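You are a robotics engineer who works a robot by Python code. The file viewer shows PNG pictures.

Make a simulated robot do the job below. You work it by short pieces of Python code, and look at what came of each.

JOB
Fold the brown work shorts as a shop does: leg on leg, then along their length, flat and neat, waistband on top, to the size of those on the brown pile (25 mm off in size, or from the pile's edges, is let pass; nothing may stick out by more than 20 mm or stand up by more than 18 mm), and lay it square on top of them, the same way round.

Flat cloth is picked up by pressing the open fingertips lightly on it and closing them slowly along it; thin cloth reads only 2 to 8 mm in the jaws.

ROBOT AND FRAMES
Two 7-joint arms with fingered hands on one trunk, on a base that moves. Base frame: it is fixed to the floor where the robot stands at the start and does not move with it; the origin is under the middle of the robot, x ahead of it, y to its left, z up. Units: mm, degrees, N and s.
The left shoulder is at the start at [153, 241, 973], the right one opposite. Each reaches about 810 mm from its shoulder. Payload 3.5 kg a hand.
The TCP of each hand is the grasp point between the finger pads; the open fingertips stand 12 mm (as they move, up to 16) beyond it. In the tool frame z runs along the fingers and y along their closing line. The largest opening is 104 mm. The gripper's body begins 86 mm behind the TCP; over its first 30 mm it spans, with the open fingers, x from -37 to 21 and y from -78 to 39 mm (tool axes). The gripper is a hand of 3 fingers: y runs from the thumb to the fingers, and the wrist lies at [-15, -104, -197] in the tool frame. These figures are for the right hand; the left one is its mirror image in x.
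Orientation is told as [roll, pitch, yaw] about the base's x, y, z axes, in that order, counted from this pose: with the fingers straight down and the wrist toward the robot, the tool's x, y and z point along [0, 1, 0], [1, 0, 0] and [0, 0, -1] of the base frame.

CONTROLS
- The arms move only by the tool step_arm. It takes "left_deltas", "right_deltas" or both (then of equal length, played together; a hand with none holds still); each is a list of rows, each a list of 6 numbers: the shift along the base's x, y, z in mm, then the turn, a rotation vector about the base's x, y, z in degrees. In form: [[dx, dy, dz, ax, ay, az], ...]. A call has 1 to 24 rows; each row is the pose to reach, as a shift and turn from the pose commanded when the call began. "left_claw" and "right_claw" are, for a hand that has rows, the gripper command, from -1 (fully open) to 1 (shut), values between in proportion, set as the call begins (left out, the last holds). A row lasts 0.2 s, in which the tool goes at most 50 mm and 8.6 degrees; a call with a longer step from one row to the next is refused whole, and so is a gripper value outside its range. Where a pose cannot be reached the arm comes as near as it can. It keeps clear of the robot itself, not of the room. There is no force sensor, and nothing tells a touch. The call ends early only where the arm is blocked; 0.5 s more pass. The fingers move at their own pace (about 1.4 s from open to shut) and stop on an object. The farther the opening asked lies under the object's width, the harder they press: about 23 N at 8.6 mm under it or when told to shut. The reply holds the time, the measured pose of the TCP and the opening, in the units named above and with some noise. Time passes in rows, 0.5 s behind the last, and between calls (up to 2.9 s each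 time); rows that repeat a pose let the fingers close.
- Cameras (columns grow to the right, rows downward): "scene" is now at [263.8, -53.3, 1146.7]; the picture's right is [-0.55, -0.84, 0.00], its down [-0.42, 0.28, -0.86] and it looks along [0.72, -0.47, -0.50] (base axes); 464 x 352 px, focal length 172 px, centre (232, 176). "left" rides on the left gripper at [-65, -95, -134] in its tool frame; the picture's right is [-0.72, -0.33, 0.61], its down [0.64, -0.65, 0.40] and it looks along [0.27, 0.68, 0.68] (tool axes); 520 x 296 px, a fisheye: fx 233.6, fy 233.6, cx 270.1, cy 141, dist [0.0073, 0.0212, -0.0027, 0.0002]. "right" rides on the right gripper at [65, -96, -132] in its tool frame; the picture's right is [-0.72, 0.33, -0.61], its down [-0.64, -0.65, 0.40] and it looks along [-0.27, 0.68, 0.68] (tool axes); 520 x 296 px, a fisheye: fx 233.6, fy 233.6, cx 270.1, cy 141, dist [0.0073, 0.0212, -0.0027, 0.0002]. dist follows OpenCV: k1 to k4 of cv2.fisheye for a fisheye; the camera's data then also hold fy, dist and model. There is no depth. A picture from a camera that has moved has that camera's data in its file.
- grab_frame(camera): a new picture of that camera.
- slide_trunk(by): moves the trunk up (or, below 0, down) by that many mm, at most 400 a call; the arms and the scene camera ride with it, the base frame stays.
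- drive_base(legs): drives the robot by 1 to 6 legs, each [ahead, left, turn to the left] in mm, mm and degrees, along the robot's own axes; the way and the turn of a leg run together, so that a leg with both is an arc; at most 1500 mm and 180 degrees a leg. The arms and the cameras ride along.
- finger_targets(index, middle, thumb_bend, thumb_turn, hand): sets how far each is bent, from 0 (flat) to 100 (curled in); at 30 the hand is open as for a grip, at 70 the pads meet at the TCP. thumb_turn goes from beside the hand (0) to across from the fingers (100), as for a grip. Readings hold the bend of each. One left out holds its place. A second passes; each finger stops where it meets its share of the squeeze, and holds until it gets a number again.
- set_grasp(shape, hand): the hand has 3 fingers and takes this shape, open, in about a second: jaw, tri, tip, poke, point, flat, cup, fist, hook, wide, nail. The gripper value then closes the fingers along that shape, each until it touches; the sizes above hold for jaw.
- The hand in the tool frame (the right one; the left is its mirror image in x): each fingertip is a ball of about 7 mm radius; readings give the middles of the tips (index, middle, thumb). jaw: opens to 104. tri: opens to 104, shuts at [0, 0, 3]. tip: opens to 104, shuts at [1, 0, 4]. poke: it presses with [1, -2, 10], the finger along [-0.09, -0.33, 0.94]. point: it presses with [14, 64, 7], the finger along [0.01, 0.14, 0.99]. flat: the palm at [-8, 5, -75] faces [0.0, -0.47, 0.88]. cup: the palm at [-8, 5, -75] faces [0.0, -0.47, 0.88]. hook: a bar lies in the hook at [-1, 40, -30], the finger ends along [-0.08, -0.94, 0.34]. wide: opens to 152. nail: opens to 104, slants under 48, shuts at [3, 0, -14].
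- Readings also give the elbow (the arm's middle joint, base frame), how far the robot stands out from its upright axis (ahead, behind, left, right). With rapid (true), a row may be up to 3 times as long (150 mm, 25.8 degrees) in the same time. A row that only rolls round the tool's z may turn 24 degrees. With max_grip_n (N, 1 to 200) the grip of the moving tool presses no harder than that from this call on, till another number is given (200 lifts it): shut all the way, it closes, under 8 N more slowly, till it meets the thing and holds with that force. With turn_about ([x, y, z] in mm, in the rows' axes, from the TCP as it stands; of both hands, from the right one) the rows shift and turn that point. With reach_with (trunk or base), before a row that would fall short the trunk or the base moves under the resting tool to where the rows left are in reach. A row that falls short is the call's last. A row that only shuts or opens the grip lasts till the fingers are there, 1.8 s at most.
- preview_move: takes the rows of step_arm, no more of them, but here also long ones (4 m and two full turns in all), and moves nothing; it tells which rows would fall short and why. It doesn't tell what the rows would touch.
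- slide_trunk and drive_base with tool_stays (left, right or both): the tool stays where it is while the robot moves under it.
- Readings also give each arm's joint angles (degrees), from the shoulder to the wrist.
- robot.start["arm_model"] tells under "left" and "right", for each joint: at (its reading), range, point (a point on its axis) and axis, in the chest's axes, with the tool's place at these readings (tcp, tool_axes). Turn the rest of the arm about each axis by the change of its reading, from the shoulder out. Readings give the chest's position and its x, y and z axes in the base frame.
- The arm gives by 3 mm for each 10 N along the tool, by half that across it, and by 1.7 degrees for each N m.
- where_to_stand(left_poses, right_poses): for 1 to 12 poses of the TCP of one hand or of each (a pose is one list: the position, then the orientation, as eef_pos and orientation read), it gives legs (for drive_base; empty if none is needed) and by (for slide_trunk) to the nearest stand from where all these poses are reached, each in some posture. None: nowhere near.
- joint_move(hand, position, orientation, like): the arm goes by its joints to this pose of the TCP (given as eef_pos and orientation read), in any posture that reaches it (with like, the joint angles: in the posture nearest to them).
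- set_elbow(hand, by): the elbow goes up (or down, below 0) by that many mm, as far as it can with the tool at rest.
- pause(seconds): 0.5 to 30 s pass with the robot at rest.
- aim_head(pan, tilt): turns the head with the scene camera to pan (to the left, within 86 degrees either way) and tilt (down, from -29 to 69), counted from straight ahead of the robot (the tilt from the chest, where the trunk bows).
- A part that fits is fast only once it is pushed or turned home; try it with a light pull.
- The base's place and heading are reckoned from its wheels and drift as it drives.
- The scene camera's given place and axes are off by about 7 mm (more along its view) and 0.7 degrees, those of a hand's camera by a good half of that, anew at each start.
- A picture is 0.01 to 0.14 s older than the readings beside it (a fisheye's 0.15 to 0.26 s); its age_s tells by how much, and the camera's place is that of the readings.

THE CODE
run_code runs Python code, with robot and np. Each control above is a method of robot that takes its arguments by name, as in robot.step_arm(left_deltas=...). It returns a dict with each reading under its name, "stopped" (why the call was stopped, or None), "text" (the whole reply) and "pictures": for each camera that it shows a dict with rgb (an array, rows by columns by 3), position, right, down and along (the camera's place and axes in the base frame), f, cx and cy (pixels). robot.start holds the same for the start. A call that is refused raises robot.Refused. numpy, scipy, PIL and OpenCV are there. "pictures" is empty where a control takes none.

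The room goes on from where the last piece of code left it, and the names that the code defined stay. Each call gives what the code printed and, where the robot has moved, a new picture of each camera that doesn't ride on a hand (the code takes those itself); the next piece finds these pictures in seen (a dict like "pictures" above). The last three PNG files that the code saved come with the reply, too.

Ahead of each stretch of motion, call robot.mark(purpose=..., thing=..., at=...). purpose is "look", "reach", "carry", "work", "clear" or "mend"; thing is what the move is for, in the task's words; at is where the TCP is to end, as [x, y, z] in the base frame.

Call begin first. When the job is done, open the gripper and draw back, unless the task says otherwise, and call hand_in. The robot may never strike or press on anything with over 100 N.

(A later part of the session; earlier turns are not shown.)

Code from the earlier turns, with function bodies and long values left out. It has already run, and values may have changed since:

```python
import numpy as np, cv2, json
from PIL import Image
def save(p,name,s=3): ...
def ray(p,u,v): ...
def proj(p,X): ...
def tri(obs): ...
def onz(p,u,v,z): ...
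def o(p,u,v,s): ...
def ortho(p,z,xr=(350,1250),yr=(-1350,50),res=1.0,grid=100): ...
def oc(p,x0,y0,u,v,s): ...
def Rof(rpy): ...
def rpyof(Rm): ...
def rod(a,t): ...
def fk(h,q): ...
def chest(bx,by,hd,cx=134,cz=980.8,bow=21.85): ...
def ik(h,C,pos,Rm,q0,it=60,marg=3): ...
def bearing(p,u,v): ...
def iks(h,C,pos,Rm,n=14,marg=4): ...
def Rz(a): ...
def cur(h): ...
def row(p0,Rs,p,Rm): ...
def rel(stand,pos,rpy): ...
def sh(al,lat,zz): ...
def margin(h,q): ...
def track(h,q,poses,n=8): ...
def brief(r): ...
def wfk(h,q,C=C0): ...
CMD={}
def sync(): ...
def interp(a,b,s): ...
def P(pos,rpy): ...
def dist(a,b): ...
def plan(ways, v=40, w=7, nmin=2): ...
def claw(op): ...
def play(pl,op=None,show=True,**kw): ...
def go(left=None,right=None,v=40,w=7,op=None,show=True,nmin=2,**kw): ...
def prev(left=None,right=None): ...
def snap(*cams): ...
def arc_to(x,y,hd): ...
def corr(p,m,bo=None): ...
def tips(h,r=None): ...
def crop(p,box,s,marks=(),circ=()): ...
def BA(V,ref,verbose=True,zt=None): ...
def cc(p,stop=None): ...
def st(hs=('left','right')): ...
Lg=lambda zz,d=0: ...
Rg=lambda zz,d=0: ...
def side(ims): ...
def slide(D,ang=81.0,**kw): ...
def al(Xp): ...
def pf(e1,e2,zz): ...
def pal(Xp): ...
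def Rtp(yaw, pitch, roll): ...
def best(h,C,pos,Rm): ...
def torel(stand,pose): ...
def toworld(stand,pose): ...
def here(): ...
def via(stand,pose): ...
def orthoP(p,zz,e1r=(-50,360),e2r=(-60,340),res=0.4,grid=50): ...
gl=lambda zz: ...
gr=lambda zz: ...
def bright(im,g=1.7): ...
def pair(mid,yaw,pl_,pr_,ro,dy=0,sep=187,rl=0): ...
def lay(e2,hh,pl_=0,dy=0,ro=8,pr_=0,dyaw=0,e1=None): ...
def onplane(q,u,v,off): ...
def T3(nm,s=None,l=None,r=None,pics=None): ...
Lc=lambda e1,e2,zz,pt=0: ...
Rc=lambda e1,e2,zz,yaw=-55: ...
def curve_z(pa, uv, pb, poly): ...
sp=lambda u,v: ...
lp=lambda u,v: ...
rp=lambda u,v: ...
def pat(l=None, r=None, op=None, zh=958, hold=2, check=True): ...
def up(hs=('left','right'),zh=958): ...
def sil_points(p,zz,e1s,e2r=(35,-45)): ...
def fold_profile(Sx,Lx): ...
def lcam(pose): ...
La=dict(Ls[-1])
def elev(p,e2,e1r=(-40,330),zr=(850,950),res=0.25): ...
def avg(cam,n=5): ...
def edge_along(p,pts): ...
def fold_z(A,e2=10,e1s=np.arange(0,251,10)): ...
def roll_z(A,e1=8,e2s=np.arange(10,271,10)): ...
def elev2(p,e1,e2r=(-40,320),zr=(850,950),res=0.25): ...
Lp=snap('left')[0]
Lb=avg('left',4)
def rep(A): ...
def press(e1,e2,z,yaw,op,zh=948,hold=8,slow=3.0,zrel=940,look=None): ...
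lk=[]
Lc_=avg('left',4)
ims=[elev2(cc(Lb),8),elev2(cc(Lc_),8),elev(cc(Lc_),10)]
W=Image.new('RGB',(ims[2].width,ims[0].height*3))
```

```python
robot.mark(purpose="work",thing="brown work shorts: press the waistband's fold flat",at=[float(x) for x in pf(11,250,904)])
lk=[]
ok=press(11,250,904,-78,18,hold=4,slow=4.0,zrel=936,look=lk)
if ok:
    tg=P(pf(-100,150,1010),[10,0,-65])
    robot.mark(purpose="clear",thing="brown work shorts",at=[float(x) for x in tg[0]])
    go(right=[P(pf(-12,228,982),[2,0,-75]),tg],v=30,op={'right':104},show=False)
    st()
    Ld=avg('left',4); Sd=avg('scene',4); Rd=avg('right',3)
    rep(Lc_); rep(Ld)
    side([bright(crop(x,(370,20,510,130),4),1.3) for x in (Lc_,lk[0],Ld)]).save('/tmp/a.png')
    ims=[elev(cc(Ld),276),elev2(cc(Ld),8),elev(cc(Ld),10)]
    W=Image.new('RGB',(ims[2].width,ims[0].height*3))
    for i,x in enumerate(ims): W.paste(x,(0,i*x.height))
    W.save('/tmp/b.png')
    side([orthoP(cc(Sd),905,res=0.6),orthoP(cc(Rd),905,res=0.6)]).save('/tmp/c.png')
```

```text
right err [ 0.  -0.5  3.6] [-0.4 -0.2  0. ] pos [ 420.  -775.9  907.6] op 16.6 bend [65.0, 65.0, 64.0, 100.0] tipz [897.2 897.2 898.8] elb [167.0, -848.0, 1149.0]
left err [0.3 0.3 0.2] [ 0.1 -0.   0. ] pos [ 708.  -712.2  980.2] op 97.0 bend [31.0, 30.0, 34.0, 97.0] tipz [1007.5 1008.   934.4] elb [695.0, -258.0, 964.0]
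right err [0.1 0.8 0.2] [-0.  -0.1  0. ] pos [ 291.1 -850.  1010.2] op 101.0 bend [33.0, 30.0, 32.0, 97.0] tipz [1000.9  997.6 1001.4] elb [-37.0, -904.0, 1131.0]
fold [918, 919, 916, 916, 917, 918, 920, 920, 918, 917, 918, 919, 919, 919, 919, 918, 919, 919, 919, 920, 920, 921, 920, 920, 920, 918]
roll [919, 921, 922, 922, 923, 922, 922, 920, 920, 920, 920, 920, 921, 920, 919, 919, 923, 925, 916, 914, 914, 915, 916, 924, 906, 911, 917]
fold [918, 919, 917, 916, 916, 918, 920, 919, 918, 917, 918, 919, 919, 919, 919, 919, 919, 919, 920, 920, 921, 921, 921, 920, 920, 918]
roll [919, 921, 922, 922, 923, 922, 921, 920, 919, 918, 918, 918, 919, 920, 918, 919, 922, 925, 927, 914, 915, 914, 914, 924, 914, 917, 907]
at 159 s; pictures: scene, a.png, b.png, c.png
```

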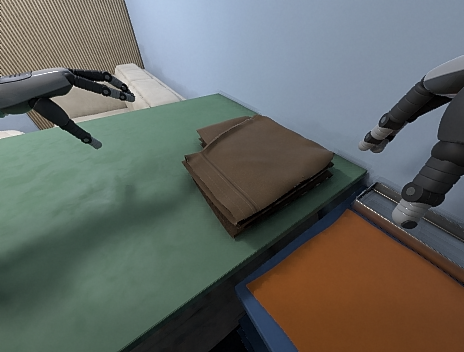

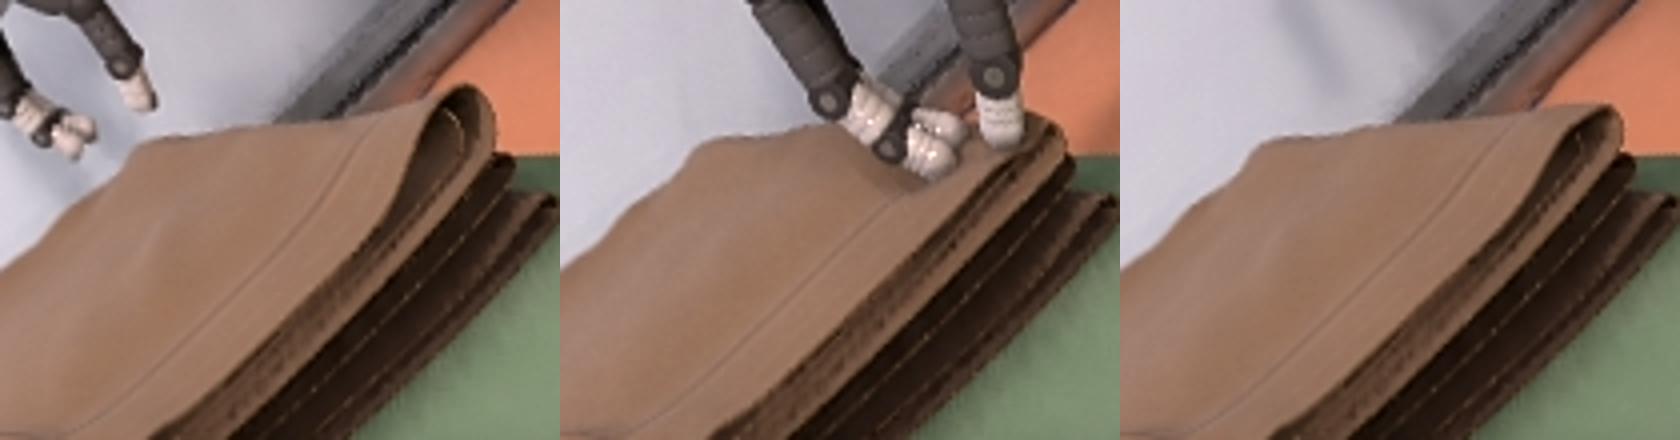

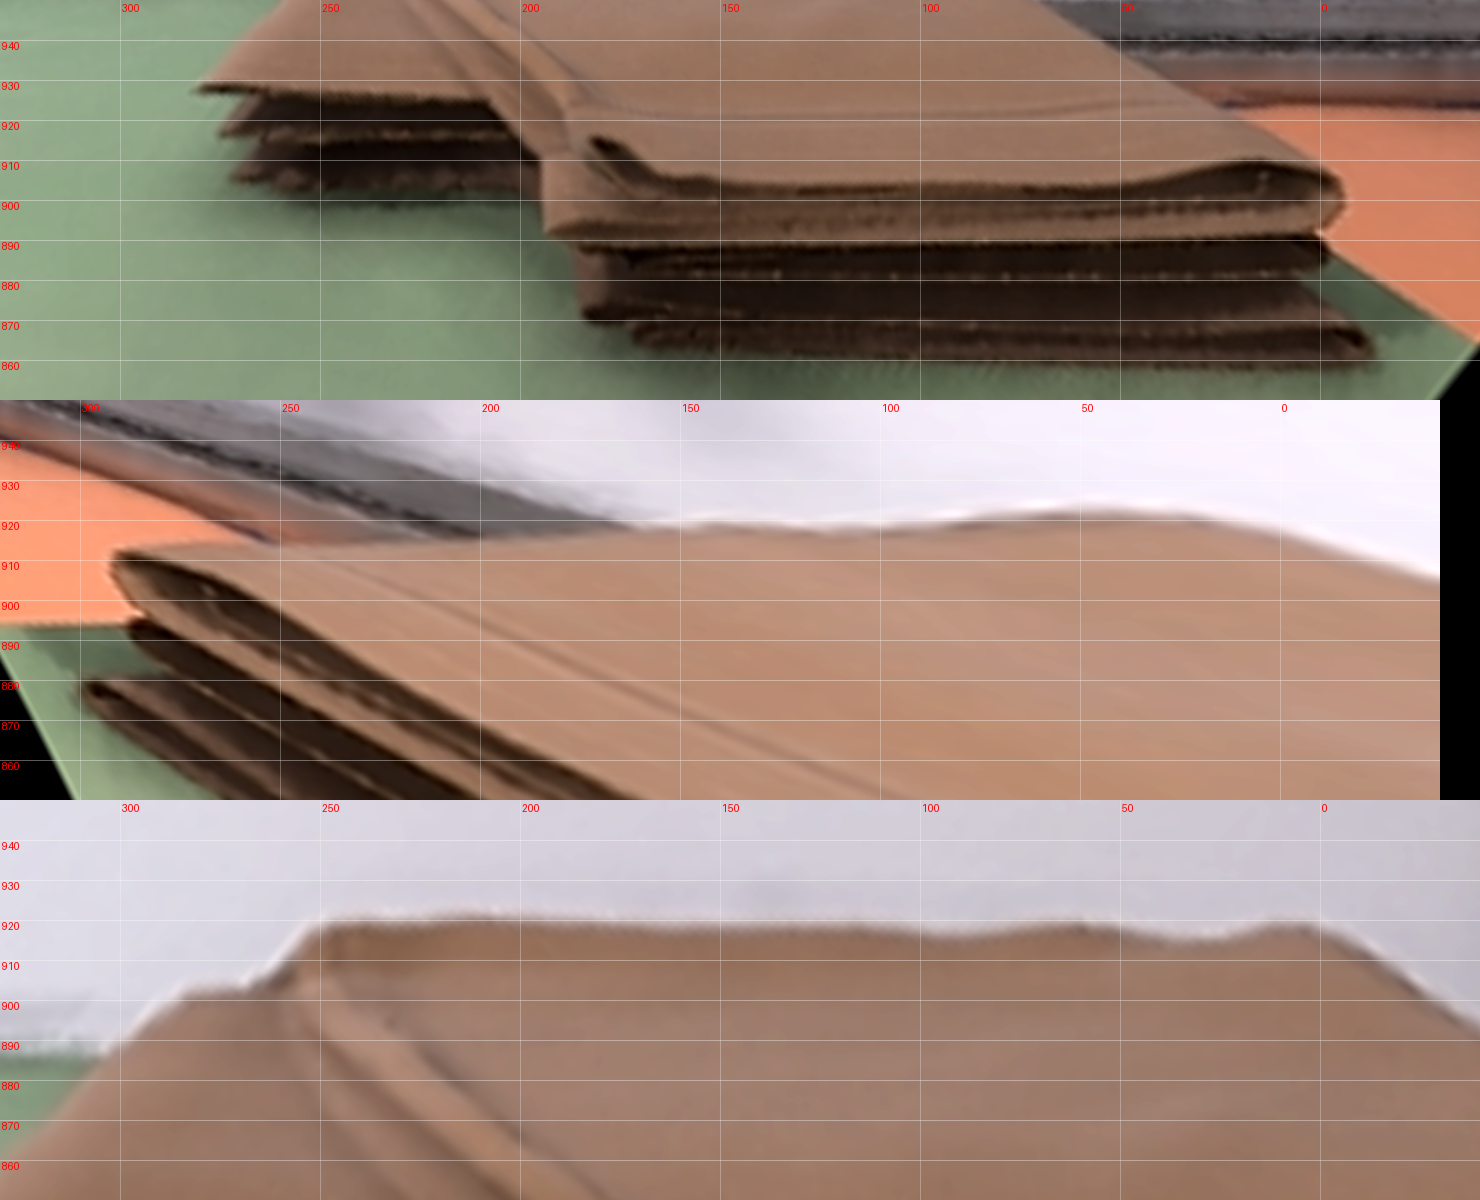

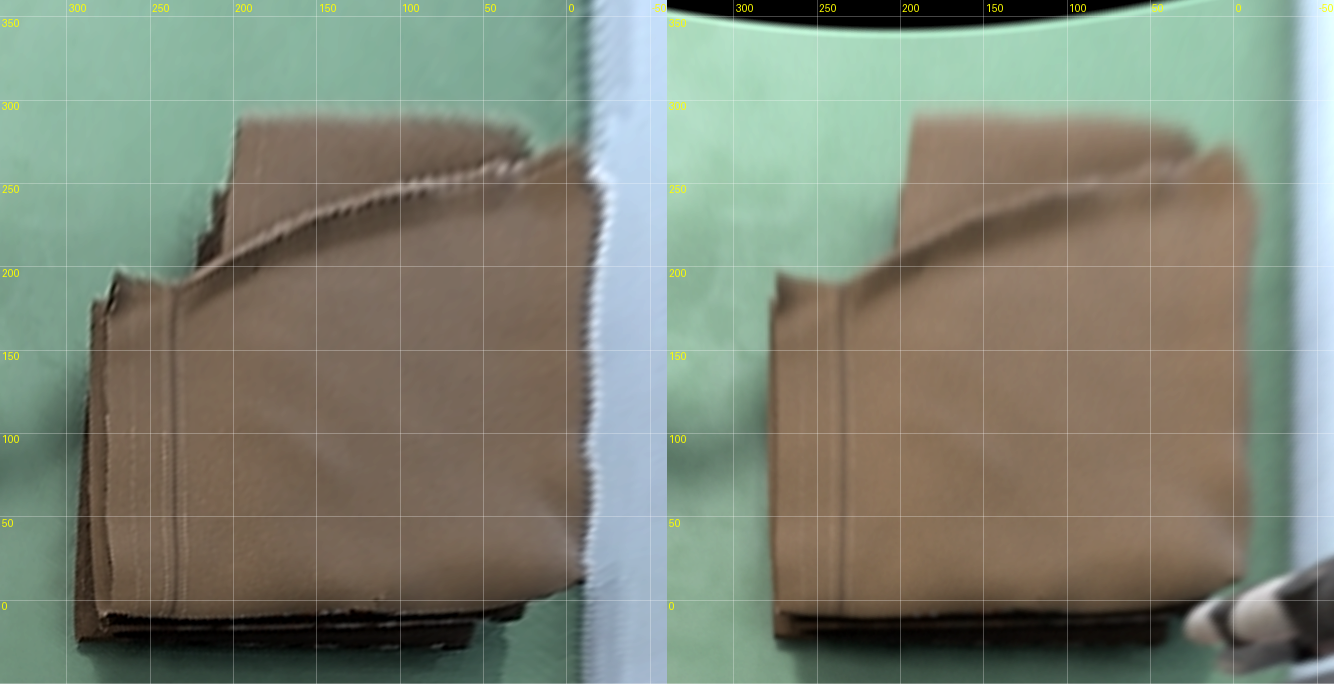

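Request:
hand_in()

```text
Handed in.
```

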